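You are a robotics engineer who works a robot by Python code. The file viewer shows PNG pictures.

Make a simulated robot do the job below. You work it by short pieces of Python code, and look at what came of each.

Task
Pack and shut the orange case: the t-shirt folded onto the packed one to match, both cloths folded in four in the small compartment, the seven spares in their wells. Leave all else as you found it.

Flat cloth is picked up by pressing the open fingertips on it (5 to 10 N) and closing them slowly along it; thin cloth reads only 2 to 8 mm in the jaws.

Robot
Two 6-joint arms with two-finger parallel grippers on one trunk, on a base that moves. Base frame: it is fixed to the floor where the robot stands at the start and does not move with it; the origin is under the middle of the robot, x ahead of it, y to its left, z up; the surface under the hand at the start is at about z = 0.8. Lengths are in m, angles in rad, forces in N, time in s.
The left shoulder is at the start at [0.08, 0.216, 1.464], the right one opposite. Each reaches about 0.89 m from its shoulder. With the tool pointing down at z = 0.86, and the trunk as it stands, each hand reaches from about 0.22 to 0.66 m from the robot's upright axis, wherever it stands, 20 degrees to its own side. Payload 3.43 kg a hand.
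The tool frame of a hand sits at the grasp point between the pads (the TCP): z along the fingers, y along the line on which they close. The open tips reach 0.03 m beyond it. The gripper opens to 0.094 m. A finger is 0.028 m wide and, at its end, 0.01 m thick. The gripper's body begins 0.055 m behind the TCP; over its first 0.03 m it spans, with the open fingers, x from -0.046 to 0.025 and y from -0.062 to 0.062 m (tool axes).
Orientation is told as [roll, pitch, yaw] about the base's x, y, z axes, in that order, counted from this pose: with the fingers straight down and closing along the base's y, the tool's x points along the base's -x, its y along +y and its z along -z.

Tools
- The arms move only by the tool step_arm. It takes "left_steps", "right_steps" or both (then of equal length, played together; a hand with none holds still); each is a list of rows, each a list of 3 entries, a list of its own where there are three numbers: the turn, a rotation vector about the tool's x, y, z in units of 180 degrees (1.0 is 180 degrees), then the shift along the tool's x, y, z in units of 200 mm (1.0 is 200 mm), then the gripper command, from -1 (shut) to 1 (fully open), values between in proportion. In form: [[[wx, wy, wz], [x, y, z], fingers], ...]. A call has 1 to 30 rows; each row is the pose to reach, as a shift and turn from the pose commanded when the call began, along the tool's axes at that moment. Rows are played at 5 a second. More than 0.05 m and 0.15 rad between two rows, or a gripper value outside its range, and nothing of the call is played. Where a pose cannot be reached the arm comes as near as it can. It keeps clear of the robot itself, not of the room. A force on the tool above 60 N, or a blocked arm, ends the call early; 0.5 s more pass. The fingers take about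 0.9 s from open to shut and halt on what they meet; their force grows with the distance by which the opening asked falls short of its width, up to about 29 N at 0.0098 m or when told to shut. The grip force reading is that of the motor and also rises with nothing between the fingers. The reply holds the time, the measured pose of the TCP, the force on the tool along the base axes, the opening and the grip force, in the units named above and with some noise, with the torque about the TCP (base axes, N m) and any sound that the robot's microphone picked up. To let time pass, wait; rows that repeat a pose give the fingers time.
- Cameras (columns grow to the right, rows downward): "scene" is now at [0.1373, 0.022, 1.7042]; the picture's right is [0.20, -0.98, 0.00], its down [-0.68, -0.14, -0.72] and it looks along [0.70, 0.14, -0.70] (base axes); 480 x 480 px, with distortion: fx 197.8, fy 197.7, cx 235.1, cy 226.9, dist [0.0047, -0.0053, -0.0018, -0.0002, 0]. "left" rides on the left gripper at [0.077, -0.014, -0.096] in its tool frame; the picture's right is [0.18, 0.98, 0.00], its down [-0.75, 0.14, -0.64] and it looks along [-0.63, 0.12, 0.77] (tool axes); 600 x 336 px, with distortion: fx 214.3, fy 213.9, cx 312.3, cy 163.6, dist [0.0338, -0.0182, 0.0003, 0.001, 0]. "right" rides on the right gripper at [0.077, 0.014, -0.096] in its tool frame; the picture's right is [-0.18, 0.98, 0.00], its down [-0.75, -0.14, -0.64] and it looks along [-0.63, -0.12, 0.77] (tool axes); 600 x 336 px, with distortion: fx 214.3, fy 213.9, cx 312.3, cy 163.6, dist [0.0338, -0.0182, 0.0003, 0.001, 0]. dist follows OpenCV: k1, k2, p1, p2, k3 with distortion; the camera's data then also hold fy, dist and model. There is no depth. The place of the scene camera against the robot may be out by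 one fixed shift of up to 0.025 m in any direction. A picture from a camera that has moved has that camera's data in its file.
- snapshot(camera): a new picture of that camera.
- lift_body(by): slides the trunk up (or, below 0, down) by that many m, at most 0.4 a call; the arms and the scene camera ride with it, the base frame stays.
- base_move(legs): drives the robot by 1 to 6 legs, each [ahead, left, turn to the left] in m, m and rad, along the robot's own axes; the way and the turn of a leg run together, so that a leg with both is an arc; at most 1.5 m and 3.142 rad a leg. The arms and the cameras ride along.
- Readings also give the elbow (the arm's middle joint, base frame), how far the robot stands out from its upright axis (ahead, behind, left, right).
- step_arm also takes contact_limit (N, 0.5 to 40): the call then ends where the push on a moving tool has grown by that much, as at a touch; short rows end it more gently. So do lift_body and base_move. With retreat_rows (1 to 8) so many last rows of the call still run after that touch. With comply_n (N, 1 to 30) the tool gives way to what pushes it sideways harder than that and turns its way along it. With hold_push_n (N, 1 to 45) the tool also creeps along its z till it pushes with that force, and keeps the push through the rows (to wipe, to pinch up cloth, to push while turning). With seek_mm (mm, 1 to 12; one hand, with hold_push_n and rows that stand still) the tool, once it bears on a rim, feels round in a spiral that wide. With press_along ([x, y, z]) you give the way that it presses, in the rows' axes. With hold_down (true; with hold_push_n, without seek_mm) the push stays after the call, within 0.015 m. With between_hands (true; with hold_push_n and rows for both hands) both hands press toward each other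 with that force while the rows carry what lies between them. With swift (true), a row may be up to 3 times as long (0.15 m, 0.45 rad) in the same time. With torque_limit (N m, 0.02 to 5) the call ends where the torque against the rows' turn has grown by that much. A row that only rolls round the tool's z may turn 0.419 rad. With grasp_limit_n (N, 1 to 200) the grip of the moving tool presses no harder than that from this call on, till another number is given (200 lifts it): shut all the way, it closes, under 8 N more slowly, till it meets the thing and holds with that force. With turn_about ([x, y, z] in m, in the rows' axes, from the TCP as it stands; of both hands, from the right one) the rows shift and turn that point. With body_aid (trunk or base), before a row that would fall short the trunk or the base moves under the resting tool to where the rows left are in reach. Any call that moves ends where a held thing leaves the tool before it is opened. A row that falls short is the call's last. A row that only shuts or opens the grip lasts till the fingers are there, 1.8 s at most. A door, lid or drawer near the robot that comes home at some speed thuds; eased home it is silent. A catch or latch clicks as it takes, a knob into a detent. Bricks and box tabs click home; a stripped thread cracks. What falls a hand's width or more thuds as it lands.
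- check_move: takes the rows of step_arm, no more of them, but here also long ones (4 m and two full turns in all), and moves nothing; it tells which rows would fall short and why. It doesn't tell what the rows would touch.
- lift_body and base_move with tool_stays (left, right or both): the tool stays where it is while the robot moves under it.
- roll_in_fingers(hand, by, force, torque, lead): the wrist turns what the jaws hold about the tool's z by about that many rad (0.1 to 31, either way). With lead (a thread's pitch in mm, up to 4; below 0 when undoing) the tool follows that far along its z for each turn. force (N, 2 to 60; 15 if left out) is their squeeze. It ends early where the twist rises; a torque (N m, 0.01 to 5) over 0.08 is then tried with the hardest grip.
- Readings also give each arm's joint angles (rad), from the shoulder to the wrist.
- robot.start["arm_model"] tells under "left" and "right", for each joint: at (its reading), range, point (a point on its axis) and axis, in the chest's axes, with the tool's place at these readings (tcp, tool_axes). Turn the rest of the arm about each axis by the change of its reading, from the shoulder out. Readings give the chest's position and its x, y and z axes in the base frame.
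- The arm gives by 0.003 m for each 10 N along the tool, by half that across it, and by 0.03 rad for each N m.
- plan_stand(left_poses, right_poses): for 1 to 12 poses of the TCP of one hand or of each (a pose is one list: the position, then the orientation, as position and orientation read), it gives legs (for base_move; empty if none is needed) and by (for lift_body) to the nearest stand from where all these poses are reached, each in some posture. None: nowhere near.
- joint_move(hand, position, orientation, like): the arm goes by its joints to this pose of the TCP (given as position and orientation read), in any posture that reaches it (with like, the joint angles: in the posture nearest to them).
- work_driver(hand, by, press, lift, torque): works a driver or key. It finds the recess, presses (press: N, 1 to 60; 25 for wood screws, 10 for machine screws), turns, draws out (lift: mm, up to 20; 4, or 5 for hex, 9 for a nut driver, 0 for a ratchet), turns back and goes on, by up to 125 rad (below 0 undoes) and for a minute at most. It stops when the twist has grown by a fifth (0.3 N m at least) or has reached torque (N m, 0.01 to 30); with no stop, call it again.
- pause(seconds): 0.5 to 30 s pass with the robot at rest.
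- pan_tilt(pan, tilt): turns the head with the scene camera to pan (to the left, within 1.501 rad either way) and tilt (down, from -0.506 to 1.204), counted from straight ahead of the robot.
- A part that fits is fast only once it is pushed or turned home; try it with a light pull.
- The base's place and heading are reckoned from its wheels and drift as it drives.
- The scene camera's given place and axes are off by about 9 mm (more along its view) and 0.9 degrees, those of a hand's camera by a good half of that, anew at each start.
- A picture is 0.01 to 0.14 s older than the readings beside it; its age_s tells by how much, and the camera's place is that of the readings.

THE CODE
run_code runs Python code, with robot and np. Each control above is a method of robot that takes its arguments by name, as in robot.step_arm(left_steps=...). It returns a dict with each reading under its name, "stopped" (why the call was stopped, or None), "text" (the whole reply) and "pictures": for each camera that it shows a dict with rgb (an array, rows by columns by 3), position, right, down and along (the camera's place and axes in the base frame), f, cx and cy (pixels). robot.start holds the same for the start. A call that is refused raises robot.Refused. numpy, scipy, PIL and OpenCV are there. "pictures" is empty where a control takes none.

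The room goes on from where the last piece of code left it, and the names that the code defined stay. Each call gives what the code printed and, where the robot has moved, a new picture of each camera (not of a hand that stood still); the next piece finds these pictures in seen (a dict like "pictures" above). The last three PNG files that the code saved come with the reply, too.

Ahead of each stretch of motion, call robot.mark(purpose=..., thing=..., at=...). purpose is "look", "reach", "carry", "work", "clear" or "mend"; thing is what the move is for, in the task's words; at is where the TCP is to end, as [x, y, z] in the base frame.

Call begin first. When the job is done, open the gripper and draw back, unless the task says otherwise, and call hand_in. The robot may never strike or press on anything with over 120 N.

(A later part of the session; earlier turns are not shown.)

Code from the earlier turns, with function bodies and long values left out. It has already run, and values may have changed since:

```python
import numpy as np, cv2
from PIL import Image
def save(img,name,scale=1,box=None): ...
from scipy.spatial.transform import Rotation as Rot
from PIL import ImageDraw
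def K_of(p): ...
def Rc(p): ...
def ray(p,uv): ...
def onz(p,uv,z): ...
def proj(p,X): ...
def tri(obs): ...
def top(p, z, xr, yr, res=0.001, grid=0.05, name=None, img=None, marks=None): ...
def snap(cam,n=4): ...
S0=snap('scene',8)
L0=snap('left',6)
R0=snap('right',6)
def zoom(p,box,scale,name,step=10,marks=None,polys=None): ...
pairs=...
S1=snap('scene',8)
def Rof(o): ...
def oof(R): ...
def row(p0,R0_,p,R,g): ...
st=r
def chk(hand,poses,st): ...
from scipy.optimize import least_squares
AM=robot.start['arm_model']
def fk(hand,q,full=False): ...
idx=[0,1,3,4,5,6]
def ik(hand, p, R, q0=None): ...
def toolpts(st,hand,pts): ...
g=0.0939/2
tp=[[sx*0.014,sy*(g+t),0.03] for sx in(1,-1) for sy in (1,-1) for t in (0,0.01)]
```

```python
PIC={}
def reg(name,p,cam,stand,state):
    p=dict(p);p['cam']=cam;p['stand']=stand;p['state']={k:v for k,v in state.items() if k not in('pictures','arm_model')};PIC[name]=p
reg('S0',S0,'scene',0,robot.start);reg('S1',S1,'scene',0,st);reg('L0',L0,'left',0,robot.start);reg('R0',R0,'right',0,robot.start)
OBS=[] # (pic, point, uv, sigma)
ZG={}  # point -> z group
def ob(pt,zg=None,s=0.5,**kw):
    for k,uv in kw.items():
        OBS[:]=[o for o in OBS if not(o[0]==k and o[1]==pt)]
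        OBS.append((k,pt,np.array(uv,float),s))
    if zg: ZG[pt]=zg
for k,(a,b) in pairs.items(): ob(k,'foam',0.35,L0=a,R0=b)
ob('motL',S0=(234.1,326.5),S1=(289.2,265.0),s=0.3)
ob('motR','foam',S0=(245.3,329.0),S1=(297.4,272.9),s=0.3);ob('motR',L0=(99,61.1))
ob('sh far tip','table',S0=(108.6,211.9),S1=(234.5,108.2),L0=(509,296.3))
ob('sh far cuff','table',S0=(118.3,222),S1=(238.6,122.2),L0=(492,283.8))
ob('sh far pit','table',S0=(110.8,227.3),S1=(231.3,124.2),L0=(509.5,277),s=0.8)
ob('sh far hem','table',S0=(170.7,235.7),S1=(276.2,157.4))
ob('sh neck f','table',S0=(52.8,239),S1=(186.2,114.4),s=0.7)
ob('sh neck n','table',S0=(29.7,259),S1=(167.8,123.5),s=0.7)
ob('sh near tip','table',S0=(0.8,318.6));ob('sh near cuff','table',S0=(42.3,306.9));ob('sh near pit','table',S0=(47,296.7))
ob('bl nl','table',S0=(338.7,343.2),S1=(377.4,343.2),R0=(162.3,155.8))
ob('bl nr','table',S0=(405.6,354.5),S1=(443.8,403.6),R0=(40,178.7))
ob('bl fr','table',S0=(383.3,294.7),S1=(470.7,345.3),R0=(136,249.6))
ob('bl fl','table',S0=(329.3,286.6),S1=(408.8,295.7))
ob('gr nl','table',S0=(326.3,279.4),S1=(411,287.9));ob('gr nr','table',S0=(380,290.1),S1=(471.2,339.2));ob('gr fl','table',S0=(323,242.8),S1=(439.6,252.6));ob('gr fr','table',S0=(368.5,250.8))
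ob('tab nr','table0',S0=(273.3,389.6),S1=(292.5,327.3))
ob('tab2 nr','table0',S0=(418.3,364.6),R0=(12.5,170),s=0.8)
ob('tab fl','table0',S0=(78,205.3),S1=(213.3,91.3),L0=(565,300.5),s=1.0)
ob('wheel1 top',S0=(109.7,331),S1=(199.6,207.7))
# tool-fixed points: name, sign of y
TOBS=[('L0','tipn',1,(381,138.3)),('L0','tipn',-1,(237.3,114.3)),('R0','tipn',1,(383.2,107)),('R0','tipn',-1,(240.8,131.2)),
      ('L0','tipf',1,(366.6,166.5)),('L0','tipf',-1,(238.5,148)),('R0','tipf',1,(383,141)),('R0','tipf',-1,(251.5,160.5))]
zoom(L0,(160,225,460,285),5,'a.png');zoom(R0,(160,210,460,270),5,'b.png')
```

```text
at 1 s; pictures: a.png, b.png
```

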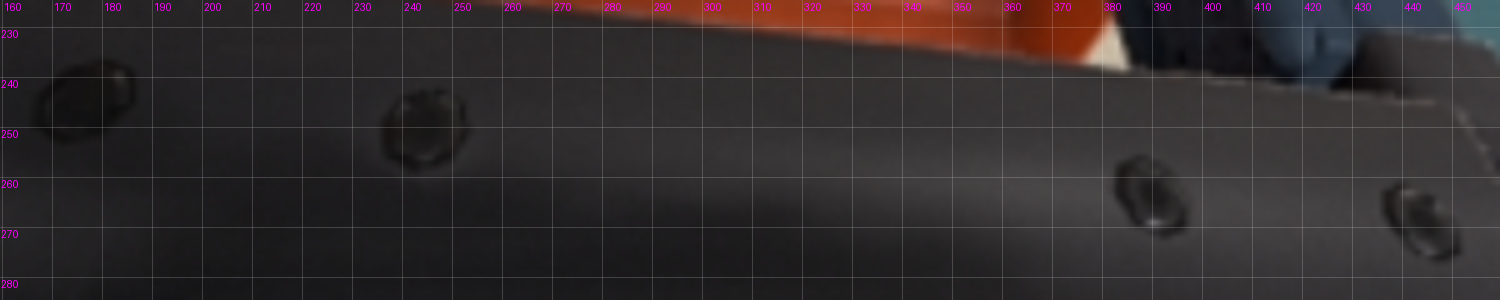

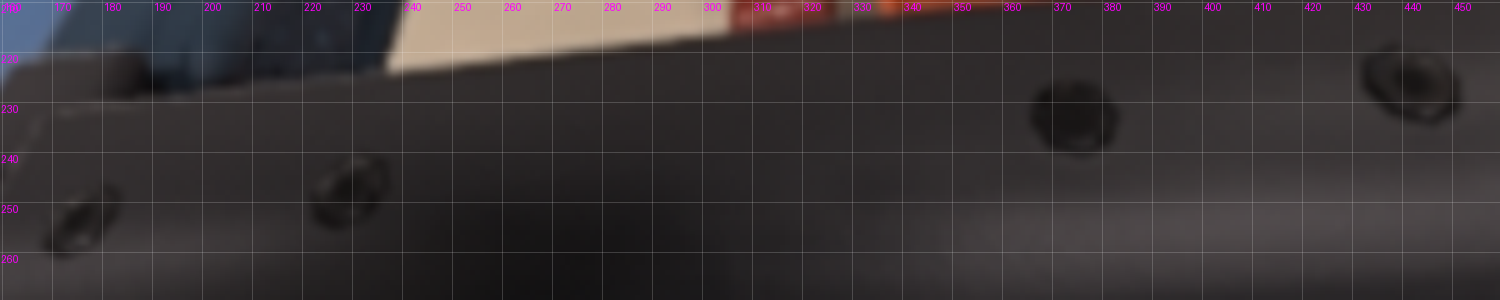

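```python
TOBS+=[('L0','s2',-1,(176.7,244.7)),('L0','s1',-1,(244.6,250.4)),('L0','s1',1,(389.9,263.8)),('L0','s2',1,(444,269)),
       ('R0','s2',-1,(176,253.8)),('R0','s1',-1,(229.5,248)),('R0','s1',1,(374.7,233.1)),('R0','s2',1,(441.9,226.5))]
CAL={'scene':np.zeros(6),'left':np.zeros(6),'right':np.zeros(6),'shift':np.zeros(3)}
STAND={0:np.zeros(3)}; STAND_C={0:np.zeros(2)}   # x,y,yaw correction about the centre STAND_C
PT={}; ZV={'table':0.802,'foam':0.822}; ZPRI={'table':(0.802,0.006),'foam':(0.822,0.02)}
TP=np.array([0.012,0.0,0.029, 0.025,0.02,-0.05,0.037])
def Rz(a): c,s=np.cos(a),np.sin(a); return np.array([[c,-s,0],[s,c,0],[0,0,1]])
def o2w(X,k,S=None):
    s=(S or STAND)[k];c=np.r_[STAND_C[k],0];return (np.array(X)-c)@Rz(s[2]).T+c+np.r_[s[:2],0]
def w2o(X,k):
    s=STAND[k];c=np.r_[STAND_C[k],0];return (np.array(X)-c-np.r_[s[:2],0])@Rz(s[2])+c
def corr(p,C=None,S=None,world=True):
    C=C or CAL;c=C[p['cam']];q=dict(p)
    R=p.get('_R');
    if R is None: R=Rc(p);p['_R']=R
    pos=np.array(p['position'])+c[3:]@R
    R=Rot.from_rotvec(c[:3]).as_matrix().T@R
    if p['cam']=='scene': pos=pos+Rz(p['state']['robot x, y, heading'][2])@C['shift']
    if world:
        pos=o2w(pos,p['stand'],S);R=R@Rz((S or STAND)[p['stand']][2]).T
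    q['position']=pos;q['right'],q['down'],q['along']=R;q.pop('_R',None)
    return q
PPRI={}
def BA(verbose=True,fixcal=False):
    global TP
    names=sorted({o[1] for o in OBS});stands=[k for k in STAND if k!=0];zs=list(ZV)
    for n in names:
        if n not in PT:
            oo=[(corr(PIC[o[0]]),o[2]) for o in OBS if o[1]==n]
            z=ZV.get(ZG.get(n,'').rstrip('0'),None)
            PT[n]=onz(oo[0][0],oo[0][1],z if z else 0.83)
    x0=np.r_[CAL['scene'],CAL['left'],CAL['right'],CAL['shift'],TP,[ZV[z] for z in zs],np.ravel([STAND[k] for k in stands]),np.ravel([PT[n] for n in names])]
    def unpack(x):
        C={'scene':x[:6],'left':x[6:12],'right':x[12:18],'shift':x[18:21]};tp=x[21:28];i=28
        Z=dict(zip(zs,x[i:i+len(zs)]));i+=len(zs)
        S={0:np.zeros(3)}
        for k in stands:S[k]=x[i:i+3];i+=3
        return C,tp,Z,S,x[i:].reshape(-1,3)
    ni={n:i for i,n in enumerate(names)}
    byp={}
    for o in OBS: byp.setdefault(o[0],[]).append(o)
    byp={k:(np.array([ni[o[1]] for o in v]),np.array([o[2] for o in v]),np.array([o[3] for o in v])[:,None]) for k,v in byp.items()}
    def f(x,show=False):
        C,tp,Z,S,X=unpack(x);r=[]
        for k,(ii,uv,sg) in byp.items():
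            e=proj(corr(PIC[k],C,S),X[ii])-uv;r.append((e/sg).ravel())
            if show:
                print(k,'rms %.2f'%np.sqrt((e**2).mean()),[(names[i],np.round(a,1).tolist()) for i,a,s in zip(ii,e,sg) if np.abs(a).max()>2.2*s[0]])
        cc={}
        for k,n,sy,uv in TOBS:
            p=PIC[k];h=p['cam'];g=p['state'][h+'_finger_gap']/2
            if k not in cc: cc[k]=corr(p,C,S,False)
            T={'tipn':[tp[0],sy*(g+tp[1]),tp[2]],'tipf':[-tp[0],sy*(g+tp[1]),tp[2]],'s1':[tp[3],sy*tp[4],tp[5]],'s2':[tp[3],sy*tp[6],tp[5]]}[n]
            e=proj(cc[k],toolpts(p['state'],h,[T]))[0]-uv
            r.append(e/{'tipn':1.0,'tipf':1.5}.get(n,0.7))
            if show>1: print(k,n,sy,np.round(e,1))
        r.append(C['scene']/[.01,.01,.01,.005,.005,.009]);r.append(C['shift']/0.013)
        for h in('left','right'):r.append(C[h]/[.006,.006,.006,.003,.003,.005])
        r.append((tp[:3]-[0.013,0,0.0295])/[0.002,0.0007,0.001]);r.append((tp[3:]-[0.025,0.02,-0.05,0.037])/0.03)
        r.append([(Z[z]-ZPRI[z][0])/ZPRI[z][1] for z in zs])
        for k in stands:r.append(S[k]/[.04,.04,.04])
        r.append([((X[ni[n],2]-(Z[ZG[n].rstrip('0')]-(0.002 if ZG[n].endswith('0') else 0)))/0.0007 if n in ZG else (X[ni[n],2]-0.83)/0.3) for n in names])
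        for n,(P_,sg) in PPRI.items():
            if n in ni: r.append((X[ni[n]]-P_)/sg)
        return np.concatenate(r)
    s=least_squares(f,x0,loss='soft_l1',f_scale=2.0,x_scale=0.01,max_nfev=40)
    C,TP,Z,S,X=unpack(s.x);CAL.update(C);ZV.update(Z);STAND.update(S);PT.update(zip(names,X))
    cov=np.linalg.inv(s.jac.T@s.jac);sd=unpack(np.sqrt(np.diag(cov)));global PSD;PSD=dict(zip(names,sd[4]))
    if verbose:
        f(s.x,verbose)
        for k in C:print(k,C[k],'+-',sd[0][k])
        print('TP',TP,'Z',Z,sd[2]);print({k:S[k] for k in stands})
BA(2)
for n in PT:print(n,PT[n],PSD[n])
```

```text
L0 rms 0.16 []
R0 rms 0.15 []
S0 rms 0.17 []
S1 rms 0.13 []
L0 tipn 1 [ 0.  -0.2]
L0 tipn -1 [0.3 0. ]
R0 tipn 1 [0.4 0.3]
R0 tipn -1 [-0.5 -0.1]
L0 tipf 1 [ 1.1 -0.1]
L0 tipf -1 [ 0.3 -0.6]
R0 tipf 1 [-0.5  0.1]
R0 tipf -1 [ 2.3 -0.2]
L0 s2 -1 [ 0.  -0.1]
L0 s1 -1 [-0.2 -0.1]
L0 s1 1 [0.1 0. ]
L0 s2 1 [-0.1  0.2]
R0 s2 -1 [-0.2 -0. ]
R0 s1 -1 [ 0.2 -0.1]
R0 s1 1 [-0.1 -0.1]
R0 s2 1 [-0.1  0.2]
scene [ 0.0027  0.0151  0.004   0.0006  0.0026 -0.0066] +- [0.0029 0.0022 0.0022 0.0032 0.0037 0.005 ]
left [ 0.0039  0.0023 -0.0011  0.0015 -0.006  -0.0007] +- [0.0033 0.0027 0.0018 0.0005 0.0008 0.0019]
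right [ 0.0049  0.0043 -0.0014 -0.0019 -0.0008 -0.0004] +- [0.0033 0.0033 0.0021 0.0005 0.0008 0.0019]
shift [ 0.0142 -0.0074  0.005 ] +- [0.0034 0.0029 0.0078]
TP [ 0.0128  0.0001  0.0292  0.0234  0.0211 -0.0626  0.0385] Z {'table': np.float64(0.8010747957546136), 'foam': np.float64(0.8189518838849122)} {'table': np.float64(0.004044204883508411), 'foam': np.float64(0.0022797554895204577)}
{}
bat fl [0.5263 0.0989 0.8193] [0.0017 0.0007 0.0023]
bat nl [0.4942 0.099  0.819 ] [0.0016 0.0007 0.0023]
bl fl [ 0.7392 -0.3661  0.8011] [0.0051 0.0047 0.0041]
bl fr [ 0.743  -0.6225  0.8011] [0.0052 0.0071 0.0041]
bl nl [ 0.4772 -0.3665  0.801 ] [0.0026 0.0041 0.0041]
bl nr [ 0.4831 -0.6249  0.801 ] [0.0028 0.007  0.0041]
drv fr [ 0.5228 -0.0654  0.8188] [0.0017 0.0009 0.0024]
drv nr [ 0.4991 -0.0655  0.819 ] [0.0016 0.0009 0.0023]
gr fl [ 1.0405 -0.3728  0.8011] [0.0082 0.0051 0.0041]
gr fr [ 1.0279 -0.6309  0.8011] [0.0087 0.0079 0.0041]
gr nl [ 0.7787 -0.357   0.8011] [0.0055 0.0046 0.0041]
gr nr [ 0.7671 -0.6153  0.8011] [0.0054 0.0071 0.0041]
motL [0.4523 0.0684 0.8188] [0.0014 0.0006 0.0023]
motR [0.4521 0.0204 0.819 ] [0.0015 0.0009 0.0024]
sens fl [ 0.4622 -0.0162  0.819 ] [0.0015 0.0007 0.0023]
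sens fr [ 0.4622 -0.0596  0.8188] [0.0015 0.0008 0.0023]
sens nl [ 0.4434 -0.0163  0.8187] [0.0014 0.0007 0.0023]
sens nr [ 0.443  -0.0594  0.8191] [0.0015 0.0008 0.0023]
sh far cuff [0.9656 0.9637 0.801 ] [0.0088 0.0103 0.0041]
sh far hem [0.9154 0.5673 0.8011] [0.0077 0.0063 0.0041]
sh far pit [0.9112 0.9813 0.8011] [0.0085 0.0108 0.0041]
sh far tip [1.0487 1.0981 0.8011] [0.01   0.0123 0.0041]
sh near cuff [0.3717 0.9598 0.8011] [0.0034 0.0103 0.0041]
sh near pit [0.4188 0.981  0.8011] [0.0037 0.0106 0.0041]
sh near tip [0.2886 1.0958 0.8011] [0.0034 0.0117 0.0041]
sh neck f [0.7457 1.2663 0.8011] [0.0075 0.0146 0.0041]
sh neck n [0.5914 1.2676 0.8011] [0.0059 0.0144 0.0041]
tab fl [1.067  1.3668 0.7991] [0.0117 0.0172 0.0041]
tab nr [ 0.2749 -0.1091  0.7991] [0.0019 0.0022 0.0041]
tab2 nr [ 0.4552 -0.6619  0.7991] [0.0028 0.0077 0.0041]
wheel1 top [0.3292 0.5586 0.8481] [0.0103 0.0272 0.0432]
at 1 s; pictures: none, as the robot has not moved
```

```python
C=lambda n:corr(PIC[n])
top(C('L0'),0.818,(0.3,0.8),(-0.15,0.75),0.0007,0.05,'a.png')
top(C('S0'),0.818,(0.25,0.85),(-0.15,0.75),0.0007,0.05,'b.png')
zoom(S0,(160,165,300,280),9,'c.png')
```

```text
at 1 s; pictures: a.png, b.png, c.png
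```

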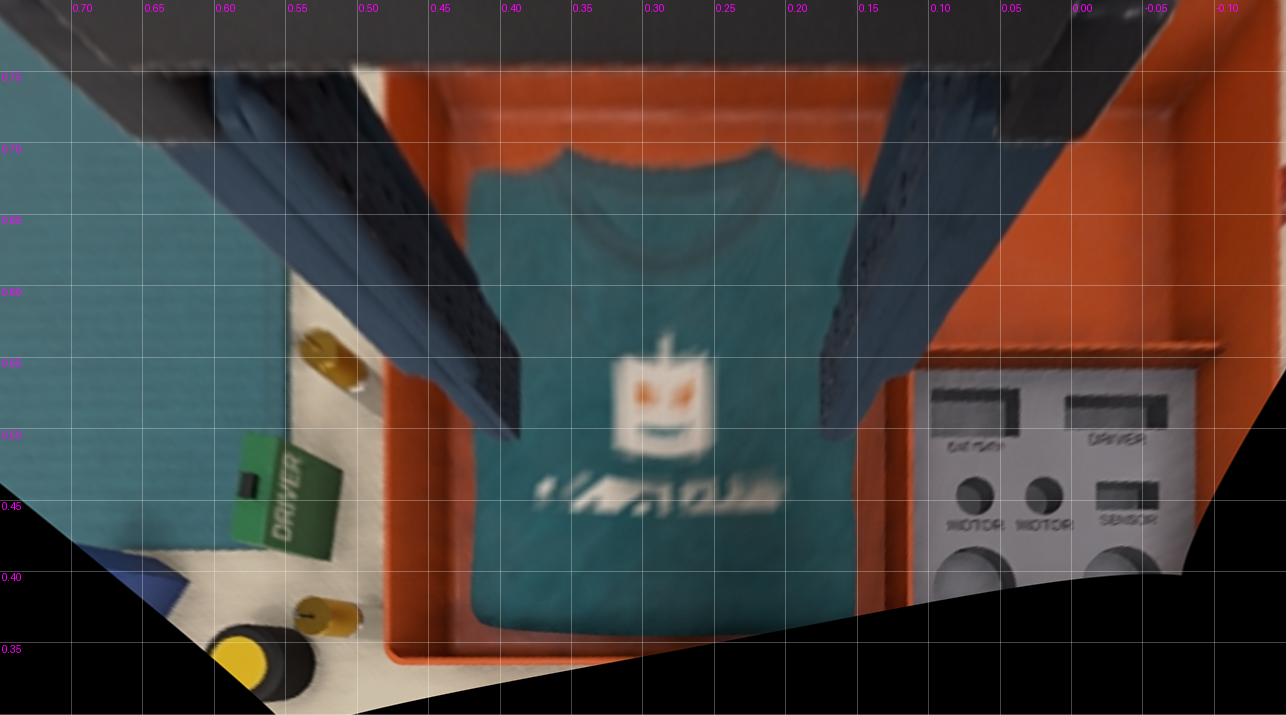

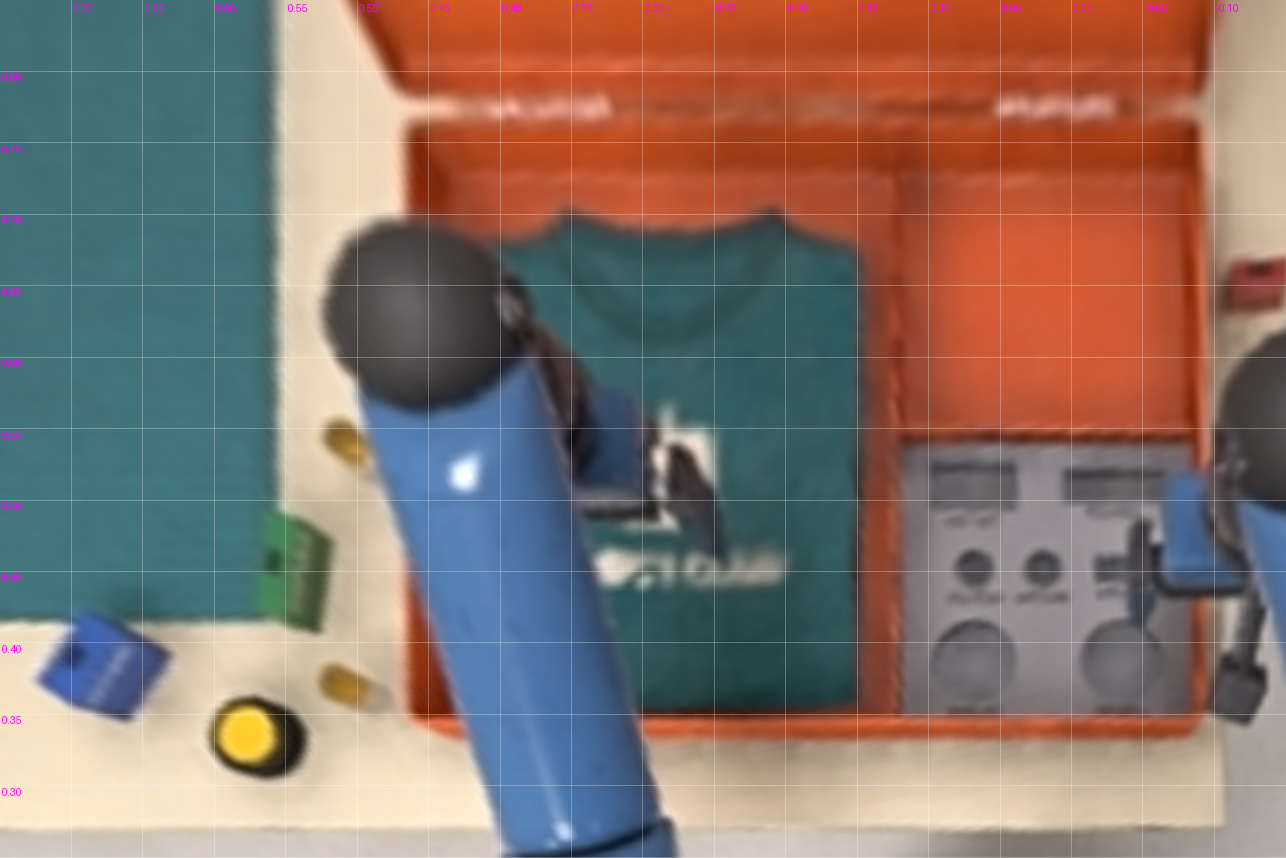

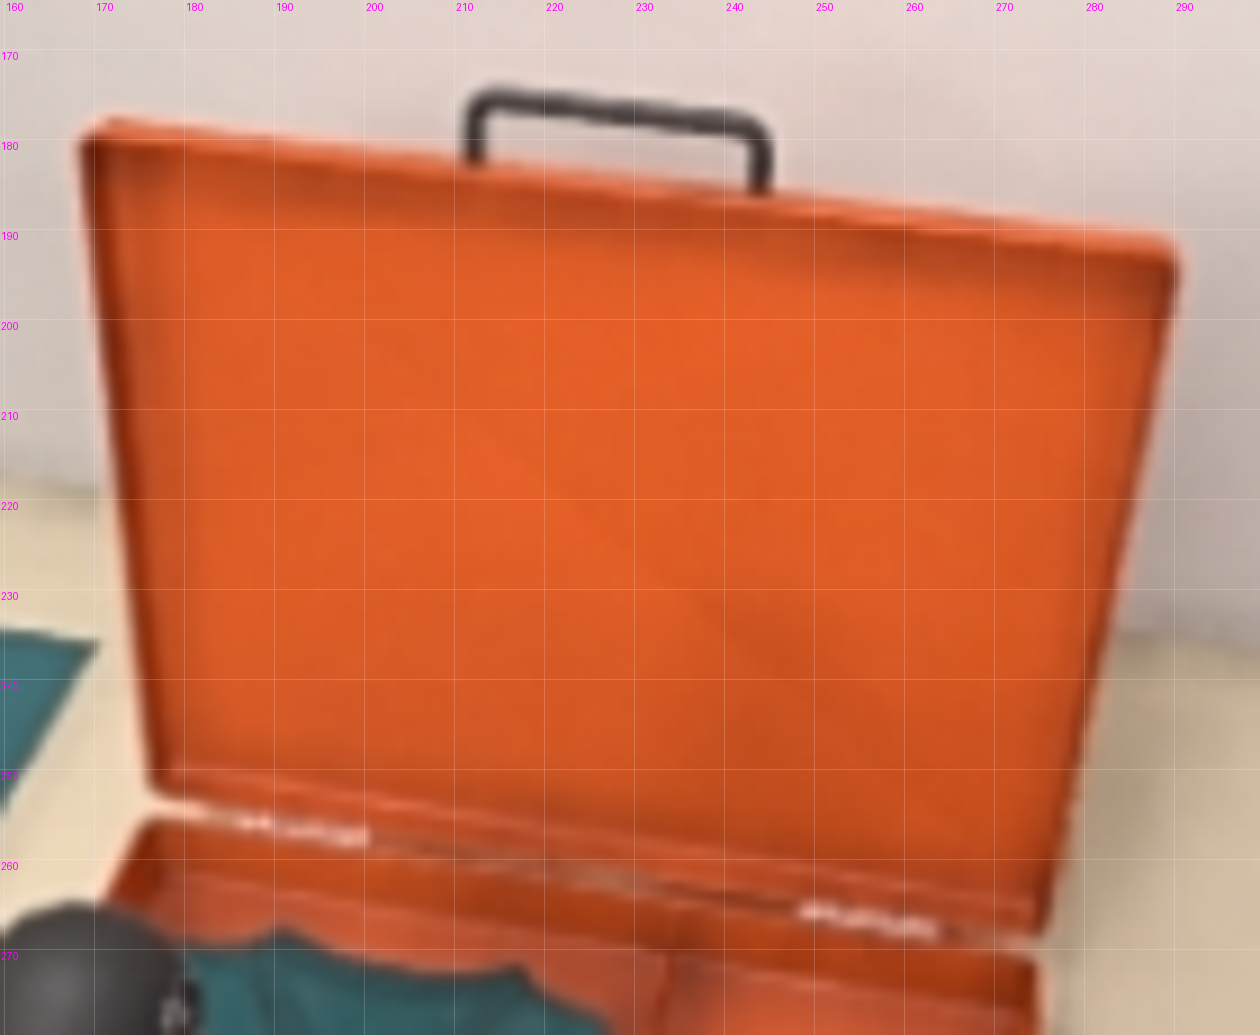

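```python
for yaw in [0,-1.57,1.2]:
  for z,y in [(0.68,0.0),(0.68,0.1),(0.68,0.2),(0.85,0.0),(0.85,0.1)]:
    R=Rof([0,0,yaw])
    t=chk('left',[((0.28,y,z),R),((0.0,y,z),R)],st)
    print(yaw,z,y,t[26:110])
R=Rof([0,0.5,0])
for z in [0.68,0.75,0.85]: print(z,chk('left',[((0.25,0.05,z),R),((-0.1,0.05,z),R)],st)[26:120])
```

```text
0 0.68 0.0 : row 2 (row 2: the arm would meet the robot's body; short by 0.198 m and 0.0 rad; n
0 0.68 0.1 : row 2 (row 2: the arm would meet the robot's body; short by 0.198 m and 0.0 rad; n
0 0.68 0.2 : row 2 (row 2: the arm can't take that pose from this posture; short by 0.088 m and
0 0.85 0.0 : row 2 (row 2: the arm would meet the robot's body; short by 0.2 m and 0.0 rad; no 
0 0.85 0.1 : row 2 (row 2: the arm would meet the robot's body; short by 0.198 m and 0.0 rad; n
-1.57 0.68 0.0 : row 2 (row 2: the arm would meet the robot's body; short by 0.194 m and 0.0 rad; n
-1.57 0.68 0.1 : row 2 (row 2: the arm would meet the robot's body; short by 0.156 m and 0.0 rad; n
-1.57 0.68 0.2 : row 2 (row 2: the arm can't take that pose from this posture; short by 0.088 m and
-1.57 0.85 0.0 : row 2 (row 2: the arm would meet the robot's body; short by 0.194 m and 0.0 rad; n
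-1.57 0.85 0.1 : row 2 (row 2: the arm would meet the robot's body; short by 0.158 m and 0.0 rad; n
1.2 0.68 0.0 : row 2 (row 2: the arm would meet the robot's body; short by 0.194 m and 0.0 rad; n
1.2 0.68 0.1 : row 2 (row 2: the arm would meet the robot's body; short by 0.158 m and 0.0 rad; n
1.2 0.68 0.2 : row 2 (row 2: the arm would meet the robot's body; short by 0.124 m and 0.0 rad; n
1.2 0.85 0.0 : row 2 (row 2: the arm would meet the robot's body; short by 0.194 m and 0.0 rad; n
1.2 0.85 0.1 : row 2 (row 2: the arm would meet the robot's body; short by 0.158 m and 0.0 rad; n
0.68 : row 2 (row 2: the arm would meet the robot's body; short by 0.232 m and 0.0 rad; no clear po
0.75 : row 2 (row 2: the arm would meet the robot's body; short by 0.232 m and 0.0 rad; no clear po
0.85 : row 2 (row 2: the arm would meet the robot's body; short by 0.232 m and 0.0 rad; no clear po
at 1 s; pictures: scene
```

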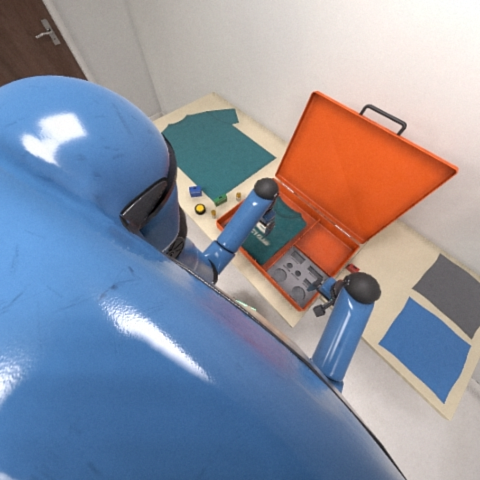

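```python
R=Rof([0,0,0])
for z in [0.9,0.95,1.0,1.03,1.06]:
    t=chk('left',[((0.3,0.1,z),R),((0.0,0.1,z),R)],st); print(z,t[26:120])
R=Rof([0,-0.5,0])
for z in [0.8,0.9,0.95,1.0,1.05,1.1,1.15]:
    t=chk('left',[((0.45,0.1,z),R),((0.0,0.1,z),R)],st); print('tilt',z,t[26:120])
# reach for the far side
def pose_from_tip(tip,yaw=0,tilt=0,roll=0):
    # tip: point where the lowest fingertip edge touches; tilt>0 fingers point away (+x before yaw)
    R=Rz(yaw)@Rof([roll,-tilt,0])
    off=0.0295*R[:,2]+0.012*np.clip(tilt/0.1,-1,1)*R[:,0]
    return np.array(tip,float)-off,R
for dx in [0.13,0.15]:
 for h in [0.12,0.18]:
  for tilt in [0.5,0.6]:
    ch=np.array([dx,0.82,1.464-h]);o=[]
    for hand,tip in [('left',(0.97,1.04,0.8)),('left',(0.94,1.05,0.8)),('right',(0.895,0.61,0.8)),('left',(0.63,1.04,0.8)),('right',(0.71,0.61,0.8))]:
        p,R=pose_from_tip(tip,0,tilt);q,e=ik(hand,p-ch,R);el=fk(hand,q,True)[2][3]+ch
        o.append('e%.3f q4 %.2f q6 %.2f el(%.2f,%.2f)'%(e,q[3],q[5],el[0],el[2]))
    print(dx,h,tilt,o)
```

```text
0.9 : row 2 (row 2: the arm would meet the robot's body; short by 0.2 m and 0.0 rad; no clear post
0.95 : row 2 (row 2: the arm would meet the robot's body; short by 0.2 m and 0.0 rad; no clear post
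1.0 : row 2 (row 2: the arm would meet the robot's body; short by 0.2 m and 0.0 rad; no clear post
1.03 : row 1, 2 (row 1: joint 5 at its end (1 is at the shoulder); short by 0.186 m and 0.0 rad; no
1.06 : row 1, 2 (row 1: joint 5 at its end (1 is at the shoulder); short by 0.203 m and 0.0 rad; no
tilt 0.8 : row 2 (row 2: the arm would meet the robot's body; short by 0.241 m and 0.0 rad; no clear po
tilt 0.9 : row 2 (row 2: the arm would meet the robot's body; short by 0.241 m and 0.0 rad; no clear po
tilt 0.95 : row 2 (row 2: the arm would meet the robot's body; short by 0.241 m and 0.0 rad; no clear po
tilt 1.0 : row 2 (row 2: the arm would meet the robot's body; short by 0.241 m and 0.0 rad; no clear po
tilt 1.05 : row 2 (row 2: the arm would meet the robot's body; short by 0.241 m and 0.0 rad; no clear po
tilt 1.1 : row 2 (row 2: joint 3 at its end (1 is at the shoulder); short by 0.335 m and 0.0 rad; no cl
tilt 1.15 : row 2 (row 2: joint 3, 5 at its end (1 is at the shoulder); short by 0.383 m and 0.0 rad; no
0.13 0.12 0.5 ['e0.050 q4 0.22 q6 -0.65 el(0.53,1.18)', 'e0.025 q4 0.22 q6 -0.66 el(0.53,1.17)', 'e0.000 q4 0.60 q6 -0.87 el(0.49,1.11)', 'e0.000 q4 1.89 q6 -1.29 el(0.21,0.98)', 'e0.000 q4 1.64 q6 -1.26 el(0.29,0.99)']
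0.13 0.12 0.6 ['e0.039 q4 0.22 q6 -0.55 el(0.53,1.17)', 'e0.014 q4 0.22 q6 -0.56 el(0.53,1.16)', 'e0.000 q4 0.76 q6 -0.83 el(0.46,1.08)', 'e0.000 q4 1.91 q6 -1.15 el(0.19,0.98)', 'e0.000 q4 1.68 q6 -1.14 el(0.27,0.98)']
0.13 0.18 0.5 ['e0.026 q4 0.22 q6 -0.75 el(0.55,1.14)', 'e0.001 q4 0.22 q6 -0.78 el(0.54,1.14)', 'e0.000 q4 0.91 q6 -1.12 el(0.47,1.03)', 'e0.000 q4 2.05 q6 -1.48 el(0.22,0.92)', 'e0.000 q4 1.80 q6 -1.44 el(0.30,0.93)']
0.13 0.18 0.6 ['e0.013 q4 0.22 q6 -0.65 el(0.54,1.13)', 'e0.000 q4 0.61 q6 -0.86 el(0.51,1.07)', 'e0.000 q4 1.02 q6 -1.05 el(0.45,1.01)', 'e0.000 q4 2.07 q6 -1.34 el(0.20,0.92)', 'e0.000 q4 1.84 q6 -1.32 el(0.28,0.93)']
0.15 0.12 0.5 ['e0.034 q4 0.22 q6 -0.66 el(0.55,1.17)', 'e0.009 q4 0.22 q6 -0.67 el(0.55,1.17)', 'e0.000 q4 0.81 q6 -0.97 el(0.48,1.08)', 'e0.000 q4 1.94 q6 -1.28 el(0.21,0.98)', 'e0.000 q4 1.71 q6 -1.27 el(0.29,0.98)']
0.15 0.12 0.6 ['e0.022 q4 0.22 q6 -0.55 el(0.55,1.17)', 'e0.000 q4 0.40 q6 -0.66 el(0.53,1.13)', 'e0.000 q4 0.92 q6 -0.90 el(0.46,1.06)', 'e0.000 q4 1.96 q6 -1.14 el(0.19,0.98)', 'e0.000 q4 1.74 q6 -1.14 el(0.27,0.98)']
0.15 0.18 0.5 ['e0.009 q4 0.22 q6 -0.77 el(0.56,1.14)', 'e0.000 q4 0.67 q6 -1.01 el(0.52,1.07)', 'e0.000 q4 1.05 q6 -1.18 el(0.47,1.01)', 'e0.000 q4 2.10 q6 -1.48 el(0.22,0.92)', 'e0.000 q4 1.86 q6 -1.46 el(0.30,0.93)']
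0.15 0.18 0.6 ['e0.000 q4 0.44 q6 -0.77 el(0.54,1.10)', 'e0.000 q4 0.83 q6 -0.96 el(0.50,1.04)', 'e0.000 q4 1.14 q6 -1.10 el(0.45,1.00)', 'e0.000 q4 2.13 q6 -1.34 el(0.20,0.92)', 'e0.000 q4 1.90 q6 -1.33 el(0.28,0.92)']
at 1 s; pictures: scene
```

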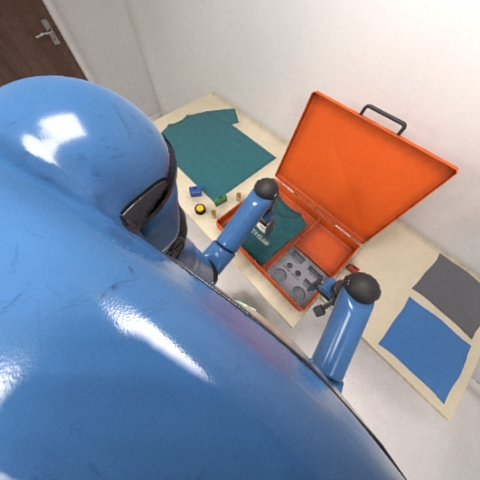

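```python
ST=dict(st)
def upd(r,show=False):
    global ST
    ST={k:v for k,v in r.items() if k!='pictures'}
    if r.get('stopped'): print('STOPPED',r['stopped'])
    if show: print(r['text'])
    return r
def brief():
    for h in('left','right'):
        print(h,np.array(ST[h+'_position']),np.array(ST[h+'_orientation']),'F',ST[h+'_ft_force'],'gap',ST[h+'_finger_gap'],ST[h+'_gripper_force'],'el',ST[h+'_elbow'])
    print('t',ST['clock'],'base',ST['robot x, y, heading'],'chest',ST['chest position'])
robot.mark(purpose="reach",thing="t-shirt",at=[0.57,1.085,0.999])
upd(robot.pan_tilt(pan=0.0,tilt=0.8))
r=upd(robot.base_move(legs=[[0.145,0.82,0]]),True)
STAND[1]=np.zeros(3);STAND_C[1]=np.array(ST['robot x, y, heading'][:2]);CUR=1
def grab(name,cam,n=6):
    p=snap(cam,n);reg(name,p,cam,CUR,ST);return PIC[name]
grab('S2','scene');grab('L2','left');grab('R2','right')
top(C('S2'),0.801,(0.2,1.15),(0.3,1.45),0.001,0.05,'a.png',marks=[PT[n] for n in PT])
```

```text
clock: 7.9
left_position: [0.5608, 1.0986, 0.9992]
left_orientation: [0.002, -0.002, -0.003]
left_ft_force: [0.8, -0.3, 0.0]
left_moment: [-0.15, 0.15, -0.14]
left_finger_gap: 0.0939
left_gripper_force: 0.0
left_joint angles: [0.147, 0.005, 0.0, 2.005, 0.0, -2.009, -0.147]
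left_elbow: [0.26, 1.057, 1.102]
right_position: [0.5207, 0.7445, 0.9984]
right_orientation: [0.003, -0.004, -0.007]
right_ft_force: [-1.7, 1.2, -0.1]
right_moment: [-0.06, -0.19, -0.1]
right_finger_gap: 0.0939
right_gripper_force: 0.0
right_joint angles: [-0.4, -0.042, 0.0, 2.056, 0.0, -2.011, 0.403]
right_elbow: [0.241, 0.629, 1.101]
trunk travel left (down, up): [-0.796, 0.044]
robot x, y, heading: [0.1426, 0.8319, -0.003]
stands out: [0.46, 0.36, 0.33, 0.33]
chest position: [0.1411, 0.8339, 1.4641]
chest axes: [[1.0, -0.0036, 0.0], [0.0036, 1.0, 0.0016], [0.0, -0.0016, 1.0]]
head pan, tilt: [0.0, 0.799]
at 8 s; pictures: scene, right, left, a.png
```

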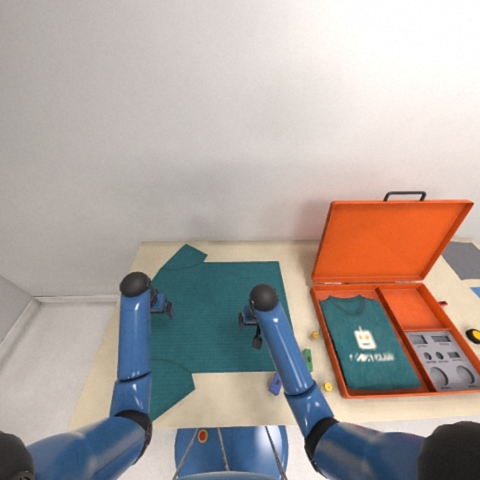

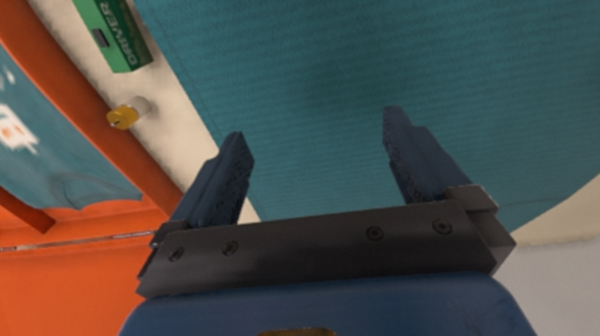

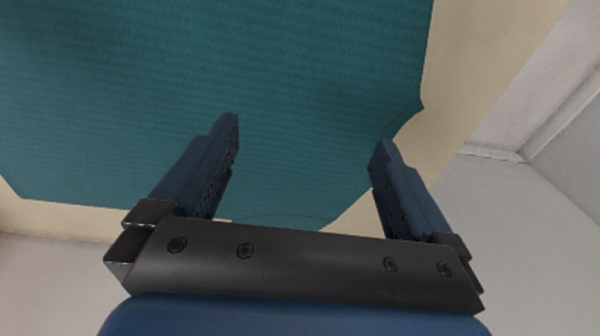

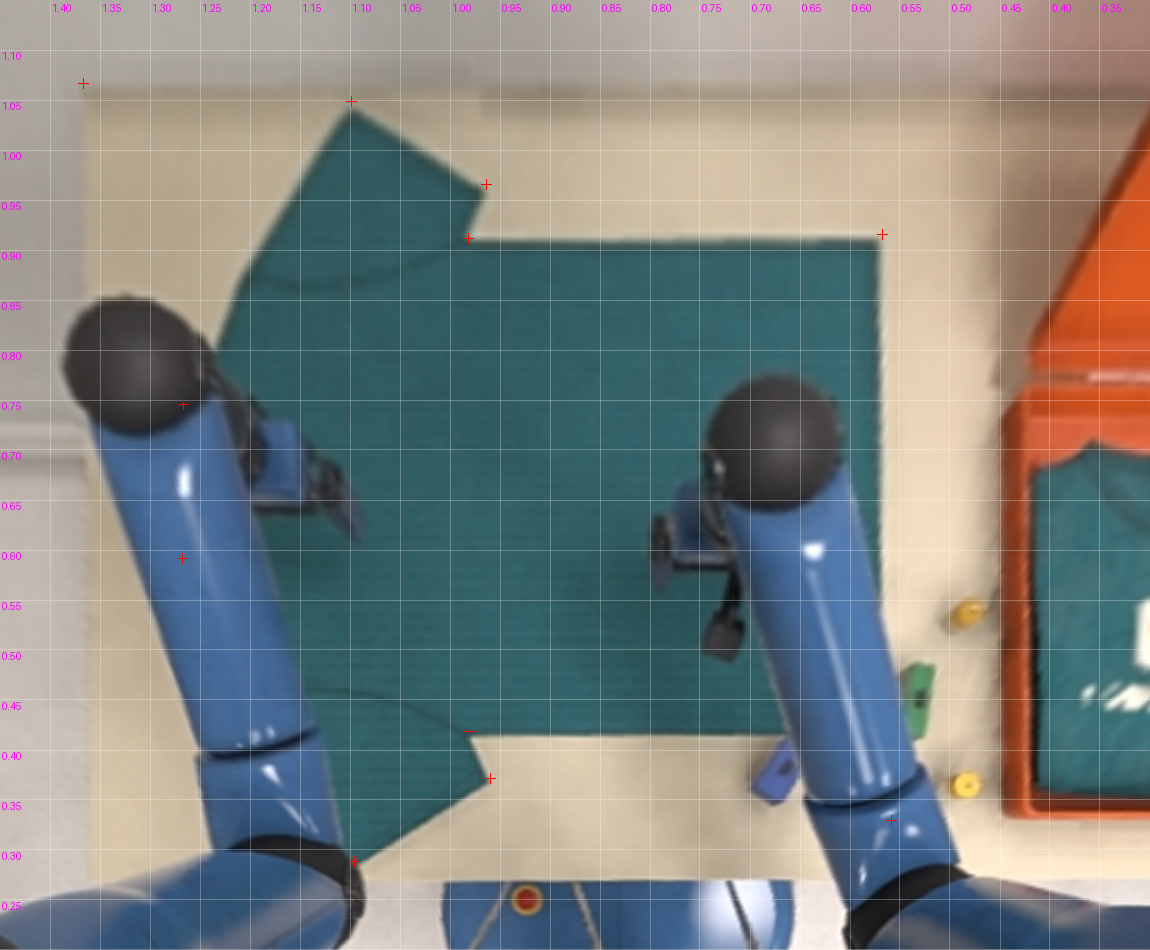

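```python
def pred(name,pts=None):
    q=C(name);return {n:proj(q,PT[n])[0] for n in (pts or PT)}
def tiles(name,pts,half=9,scale=12,out='a.png',cols=6):
    p=PIC[name];T=[]
    for n,uv in pts.items():
        u,v=np.round(uv).astype(int);H,W=p['rgb'].shape[:2]
        if not(0<=u<W and 0<=v<H):continue
        box=(u-half,v-half,u+half+1,v+half+1)
        zoom(p,box,scale,'/tmp/t.png',step=5,marks=[uv]);im=Image.open('/tmp/t.png').copy()
        ImageDraw.Draw(im).text((3,im.height-12),'%s %.1f,%.1f'%(n,uv[0],uv[1]),fill=(255,255,0));T.append(im)
    w=T[0].width+4;S=Image.new('RGB',(w*cols,w*(-(-len(T)//cols))))
    for i,im in enumerate(T):S.paste(im,(i%cols*w,i//cols*w))
    S.save(out)
tiles('S2',pred('S2',['sh far cuff','sh far hem','sh far pit','sh far tip','sh near cuff','sh near pit','sh near tip','motL','motR','gr nl','tab fl','bl fl']))
zoom(PIC['S2'],(295,180,480,405),6,'b.png')
print(pred('L2',['sh far hem','sh neck n','sh neck f']))
zoom(PIC['L2'],(370,60,470,160),6,'c.png')
```

```text
{'sh far hem': array([ 23.0931, 198.8814]), 'sh neck n': array([420.1339, 111.6067]), 'sh neck f': array([378.9538, 184.5361])}
at 8 s; pictures: a.png, b.png, c.png
```

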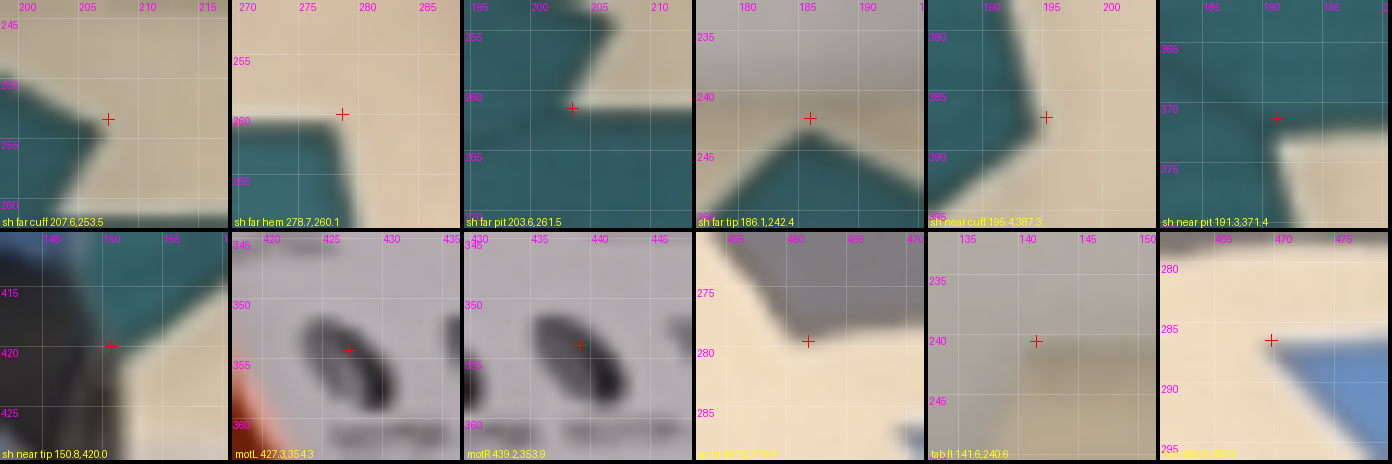

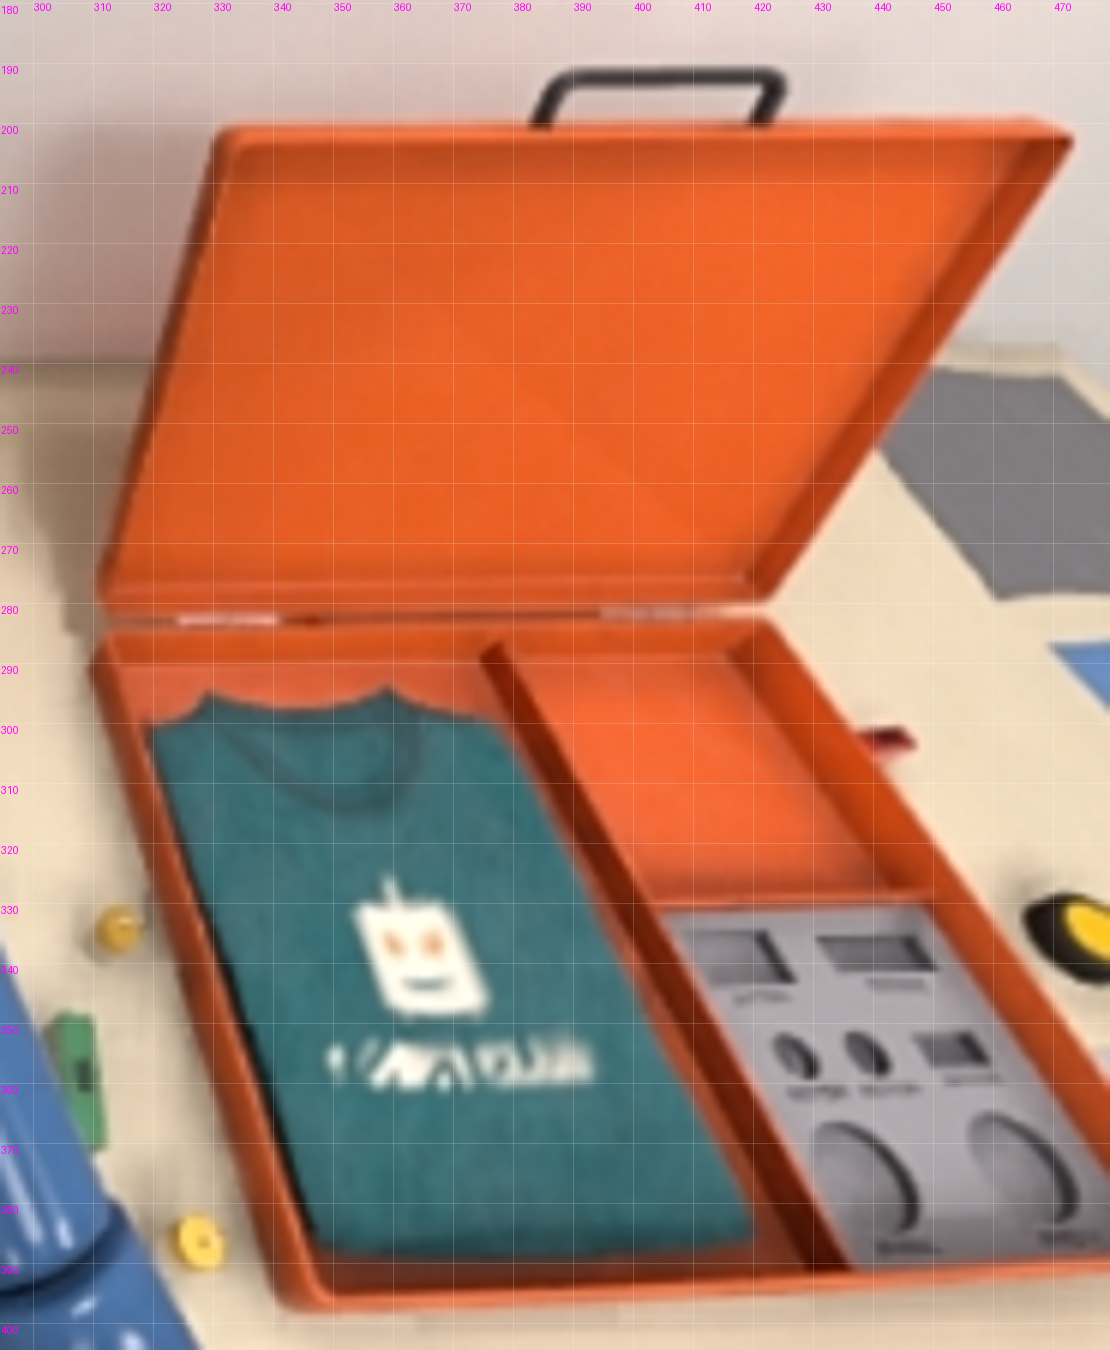

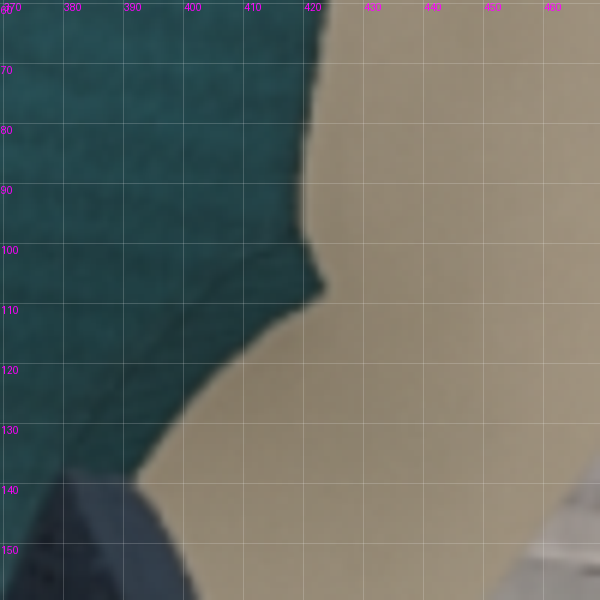

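```python
ob('sh far cuff',S2=(207.3,254.3));ob('sh far hem',S2=(278.4,260.6));ob('sh far pit',S2=(202.7,261.5),s=0.8);ob('sh far tip',S2=(186,243))
ob('sh near cuff',S2=(194.8,388.6));ob('sh near pit',S2=(191.1,372.5));ob('sh near tip',S2=(150.5,421.9),s=0.8)
ob('motL',S2=(427.2,355.4));ob('motR',S2=(439.1,355.2));ob('gr nl',S2=(460.6,279.7));ob('bl fl',S2=(468.6,286.9))
ob('sh neck n',L2=(424.3,108.3));ob('sh far hem',L2=(21,198.5),s=1)
ob('pk neck l',S0=(191,267.4),S2=(328.7,294.2),L0=(327.5,216.5));ob('pk neck r',S0=(217.5,271.5),S2=(359,293.7),L0=(259,209.5))
ob('handle l',S0=(213.3,176.3),S2=(388,193),s=0.7);ob('handle r',S0=(243.2,179.3),S2=(423.5,192.7),s=0.7)
ob('lid tl',S0=(168.7,180.2),S2=(332.5,203),s=0.8);ob('lid tr',S0=(290,192.5),S2=(473,203),s=0.8)
ob('hinge l',S0=(193.3,256.7),S2=(332.5,283));ob('hinge r',S0=(255.8,266.8),S2=(405,281.5),s=0.8)
ob('rim fl',S0=(175.7,255.7),S2=(311.5,284.7),s=0.8);ob('rim fr',S0=(274.8,271.3),S2=(422.5,282.7),s=0.8)
for n in ['handle l','handle r','lid tl','lid tr','hinge l','hinge r','rim fl','rim fr']:
    PT[n]=tri([(C(o[0]),o[2]) for o in OBS if o[1]==n])[0]
BA()
for n in PT:print(n,PT[n],PSD[n])
```

```text
L0 rms 0.17 []
R0 rms 0.15 []
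S0 rms 0.22 []
S1 rms 0.13 []
S2 rms 0.21 []
L2 rms 0.49 []
scene [ 0.002   0.0157  0.0027 -0.0001  0.0031 -0.0045] +- [0.002  0.0017 0.0017 0.0028 0.0036 0.0045]
left [ 0.0059  0.004  -0.001   0.0012 -0.0058 -0.0007] +- [0.0029 0.0023 0.0016 0.0004 0.0008 0.0019]
right [ 0.006   0.0035 -0.0026 -0.0018 -0.0006 -0.0004] +- [0.0032 0.003  0.0017 0.0005 0.0008 0.0019]
shift [ 0.0127 -0.0072  0.0095] +- [0.003  0.0027 0.0069]
TP [ 0.0128  0.0001  0.0292  0.0228  0.0213 -0.0624  0.0388] Z {'table': np.float64(0.7999057369179335), 'foam': np.float64(0.8183465336122153)} {'table': np.float64(0.002802224474435288), 'foam': np.float64(0.002138905177724424)}
{1: array([ 0.0039,  0.0014, -0.0016])}
bat fl [0.5263 0.099  0.8186] [0.0016 0.0007 0.0022]
bat nl [0.4941 0.099  0.8184] [0.0015 0.0007 0.0022]
bl fl [ 0.742  -0.3673  0.7998] [0.0035 0.0036 0.0029]
bl fr [ 0.7455 -0.6256  0.7999] [0.0039 0.0052 0.0029]
bl nl [ 0.478  -0.3681  0.7998] [0.0021 0.003  0.0029]
bl nr [ 0.4842 -0.6282  0.7999] [0.0024 0.0051 0.0029]
drv fr [ 0.5229 -0.0654  0.8181] [0.0016 0.0009 0.0022]
drv nr [ 0.4992 -0.0655  0.8184] [0.0016 0.0009 0.0022]
gr fl [ 1.0442 -0.3743  0.7999] [0.0057 0.0039 0.0029]
gr fr [ 1.0316 -0.634   0.7999] [0.0066 0.006  0.0029]
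gr nl [ 0.7821 -0.3582  0.7998] [0.0037 0.0036 0.0029]
gr nr [ 0.7698 -0.6184  0.7999] [0.0041 0.0051 0.0029]
motL [0.4522 0.0684 0.8183] [0.0014 0.0006 0.0021]
motR [0.452  0.0204 0.8184] [0.0015 0.0009 0.0022]
sens fl [ 0.4622 -0.0163  0.8184] [0.0014 0.0007 0.0022]
sens fr [ 0.4623 -0.0597  0.8182] [0.0015 0.0008 0.0022]
sens nl [ 0.4434 -0.0164  0.8182] [0.0014 0.0007 0.0021]
sens nr [ 0.443  -0.0595  0.8185] [0.0014 0.0007 0.0022]
sh far cuff [0.9657 0.9658 0.7999] [0.0049 0.0059 0.0029]
sh far hem [0.9159 0.5678 0.8002] [0.0043 0.0037 0.0029]
sh far pit [0.9134 0.9855 0.7998] [0.0051 0.0064 0.0029]
sh far tip [1.0487 1.1    0.8001] [0.0056 0.0069 0.0029]
sh near cuff [0.3712 0.9626 0.7999] [0.0027 0.0058 0.0029]
sh near pit [0.4185 0.9826 0.7999] [0.0028 0.0059 0.0029]
sh near tip [0.2874 1.0977 0.7999] [0.003  0.0068 0.0029]
sh neck f [0.7453 1.269  0.7999] [0.0055 0.009  0.0029]
sh neck n [0.5901 1.2725 0.7999] [0.0032 0.0067 0.0029]
tab fl [1.0671 1.3702 0.7979] [0.008  0.0112 0.0029]
tab nr [ 0.2746 -0.1098  0.7979] [0.0019 0.002  0.0029]
tab2 nr [ 0.4561 -0.6655  0.7979] [0.0026 0.0058 0.0029]
wheel1 top [0.3303 0.5648 0.8397] [0.0101 0.0268 0.0426]
handle l [0.8805 0.2465 1.2785] [0.0051 0.003  0.0036]
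handle r [0.8776 0.1156 1.2811] [0.005  0.003  0.0036]
lid tl [0.8616 0.4497 1.2473] [0.0055 0.0036 0.0041]
lid tr [ 0.8557 -0.0827  1.2522] [0.0052 0.004  0.004 ]
hinge l [0.7458 0.3502 0.8587] [0.0039 0.0027 0.0047]
hinge r [0.7394 0.0126 0.8716] [0.0048 0.0042 0.0062]
rim fl [0.7414 0.4497 0.8507] [0.0052 0.0038 0.0071]
rim fr [ 0.7414 -0.0854  0.8547] [0.0048 0.0047 0.0063]
pk neck l [0.7155 0.3595 0.8027] [0.0037 0.0018 0.0035]
pk neck r [0.7161 0.211  0.8041] [0.0037 0.0013 0.0036]
at 8 s; pictures: none, as the robot has not moved
```

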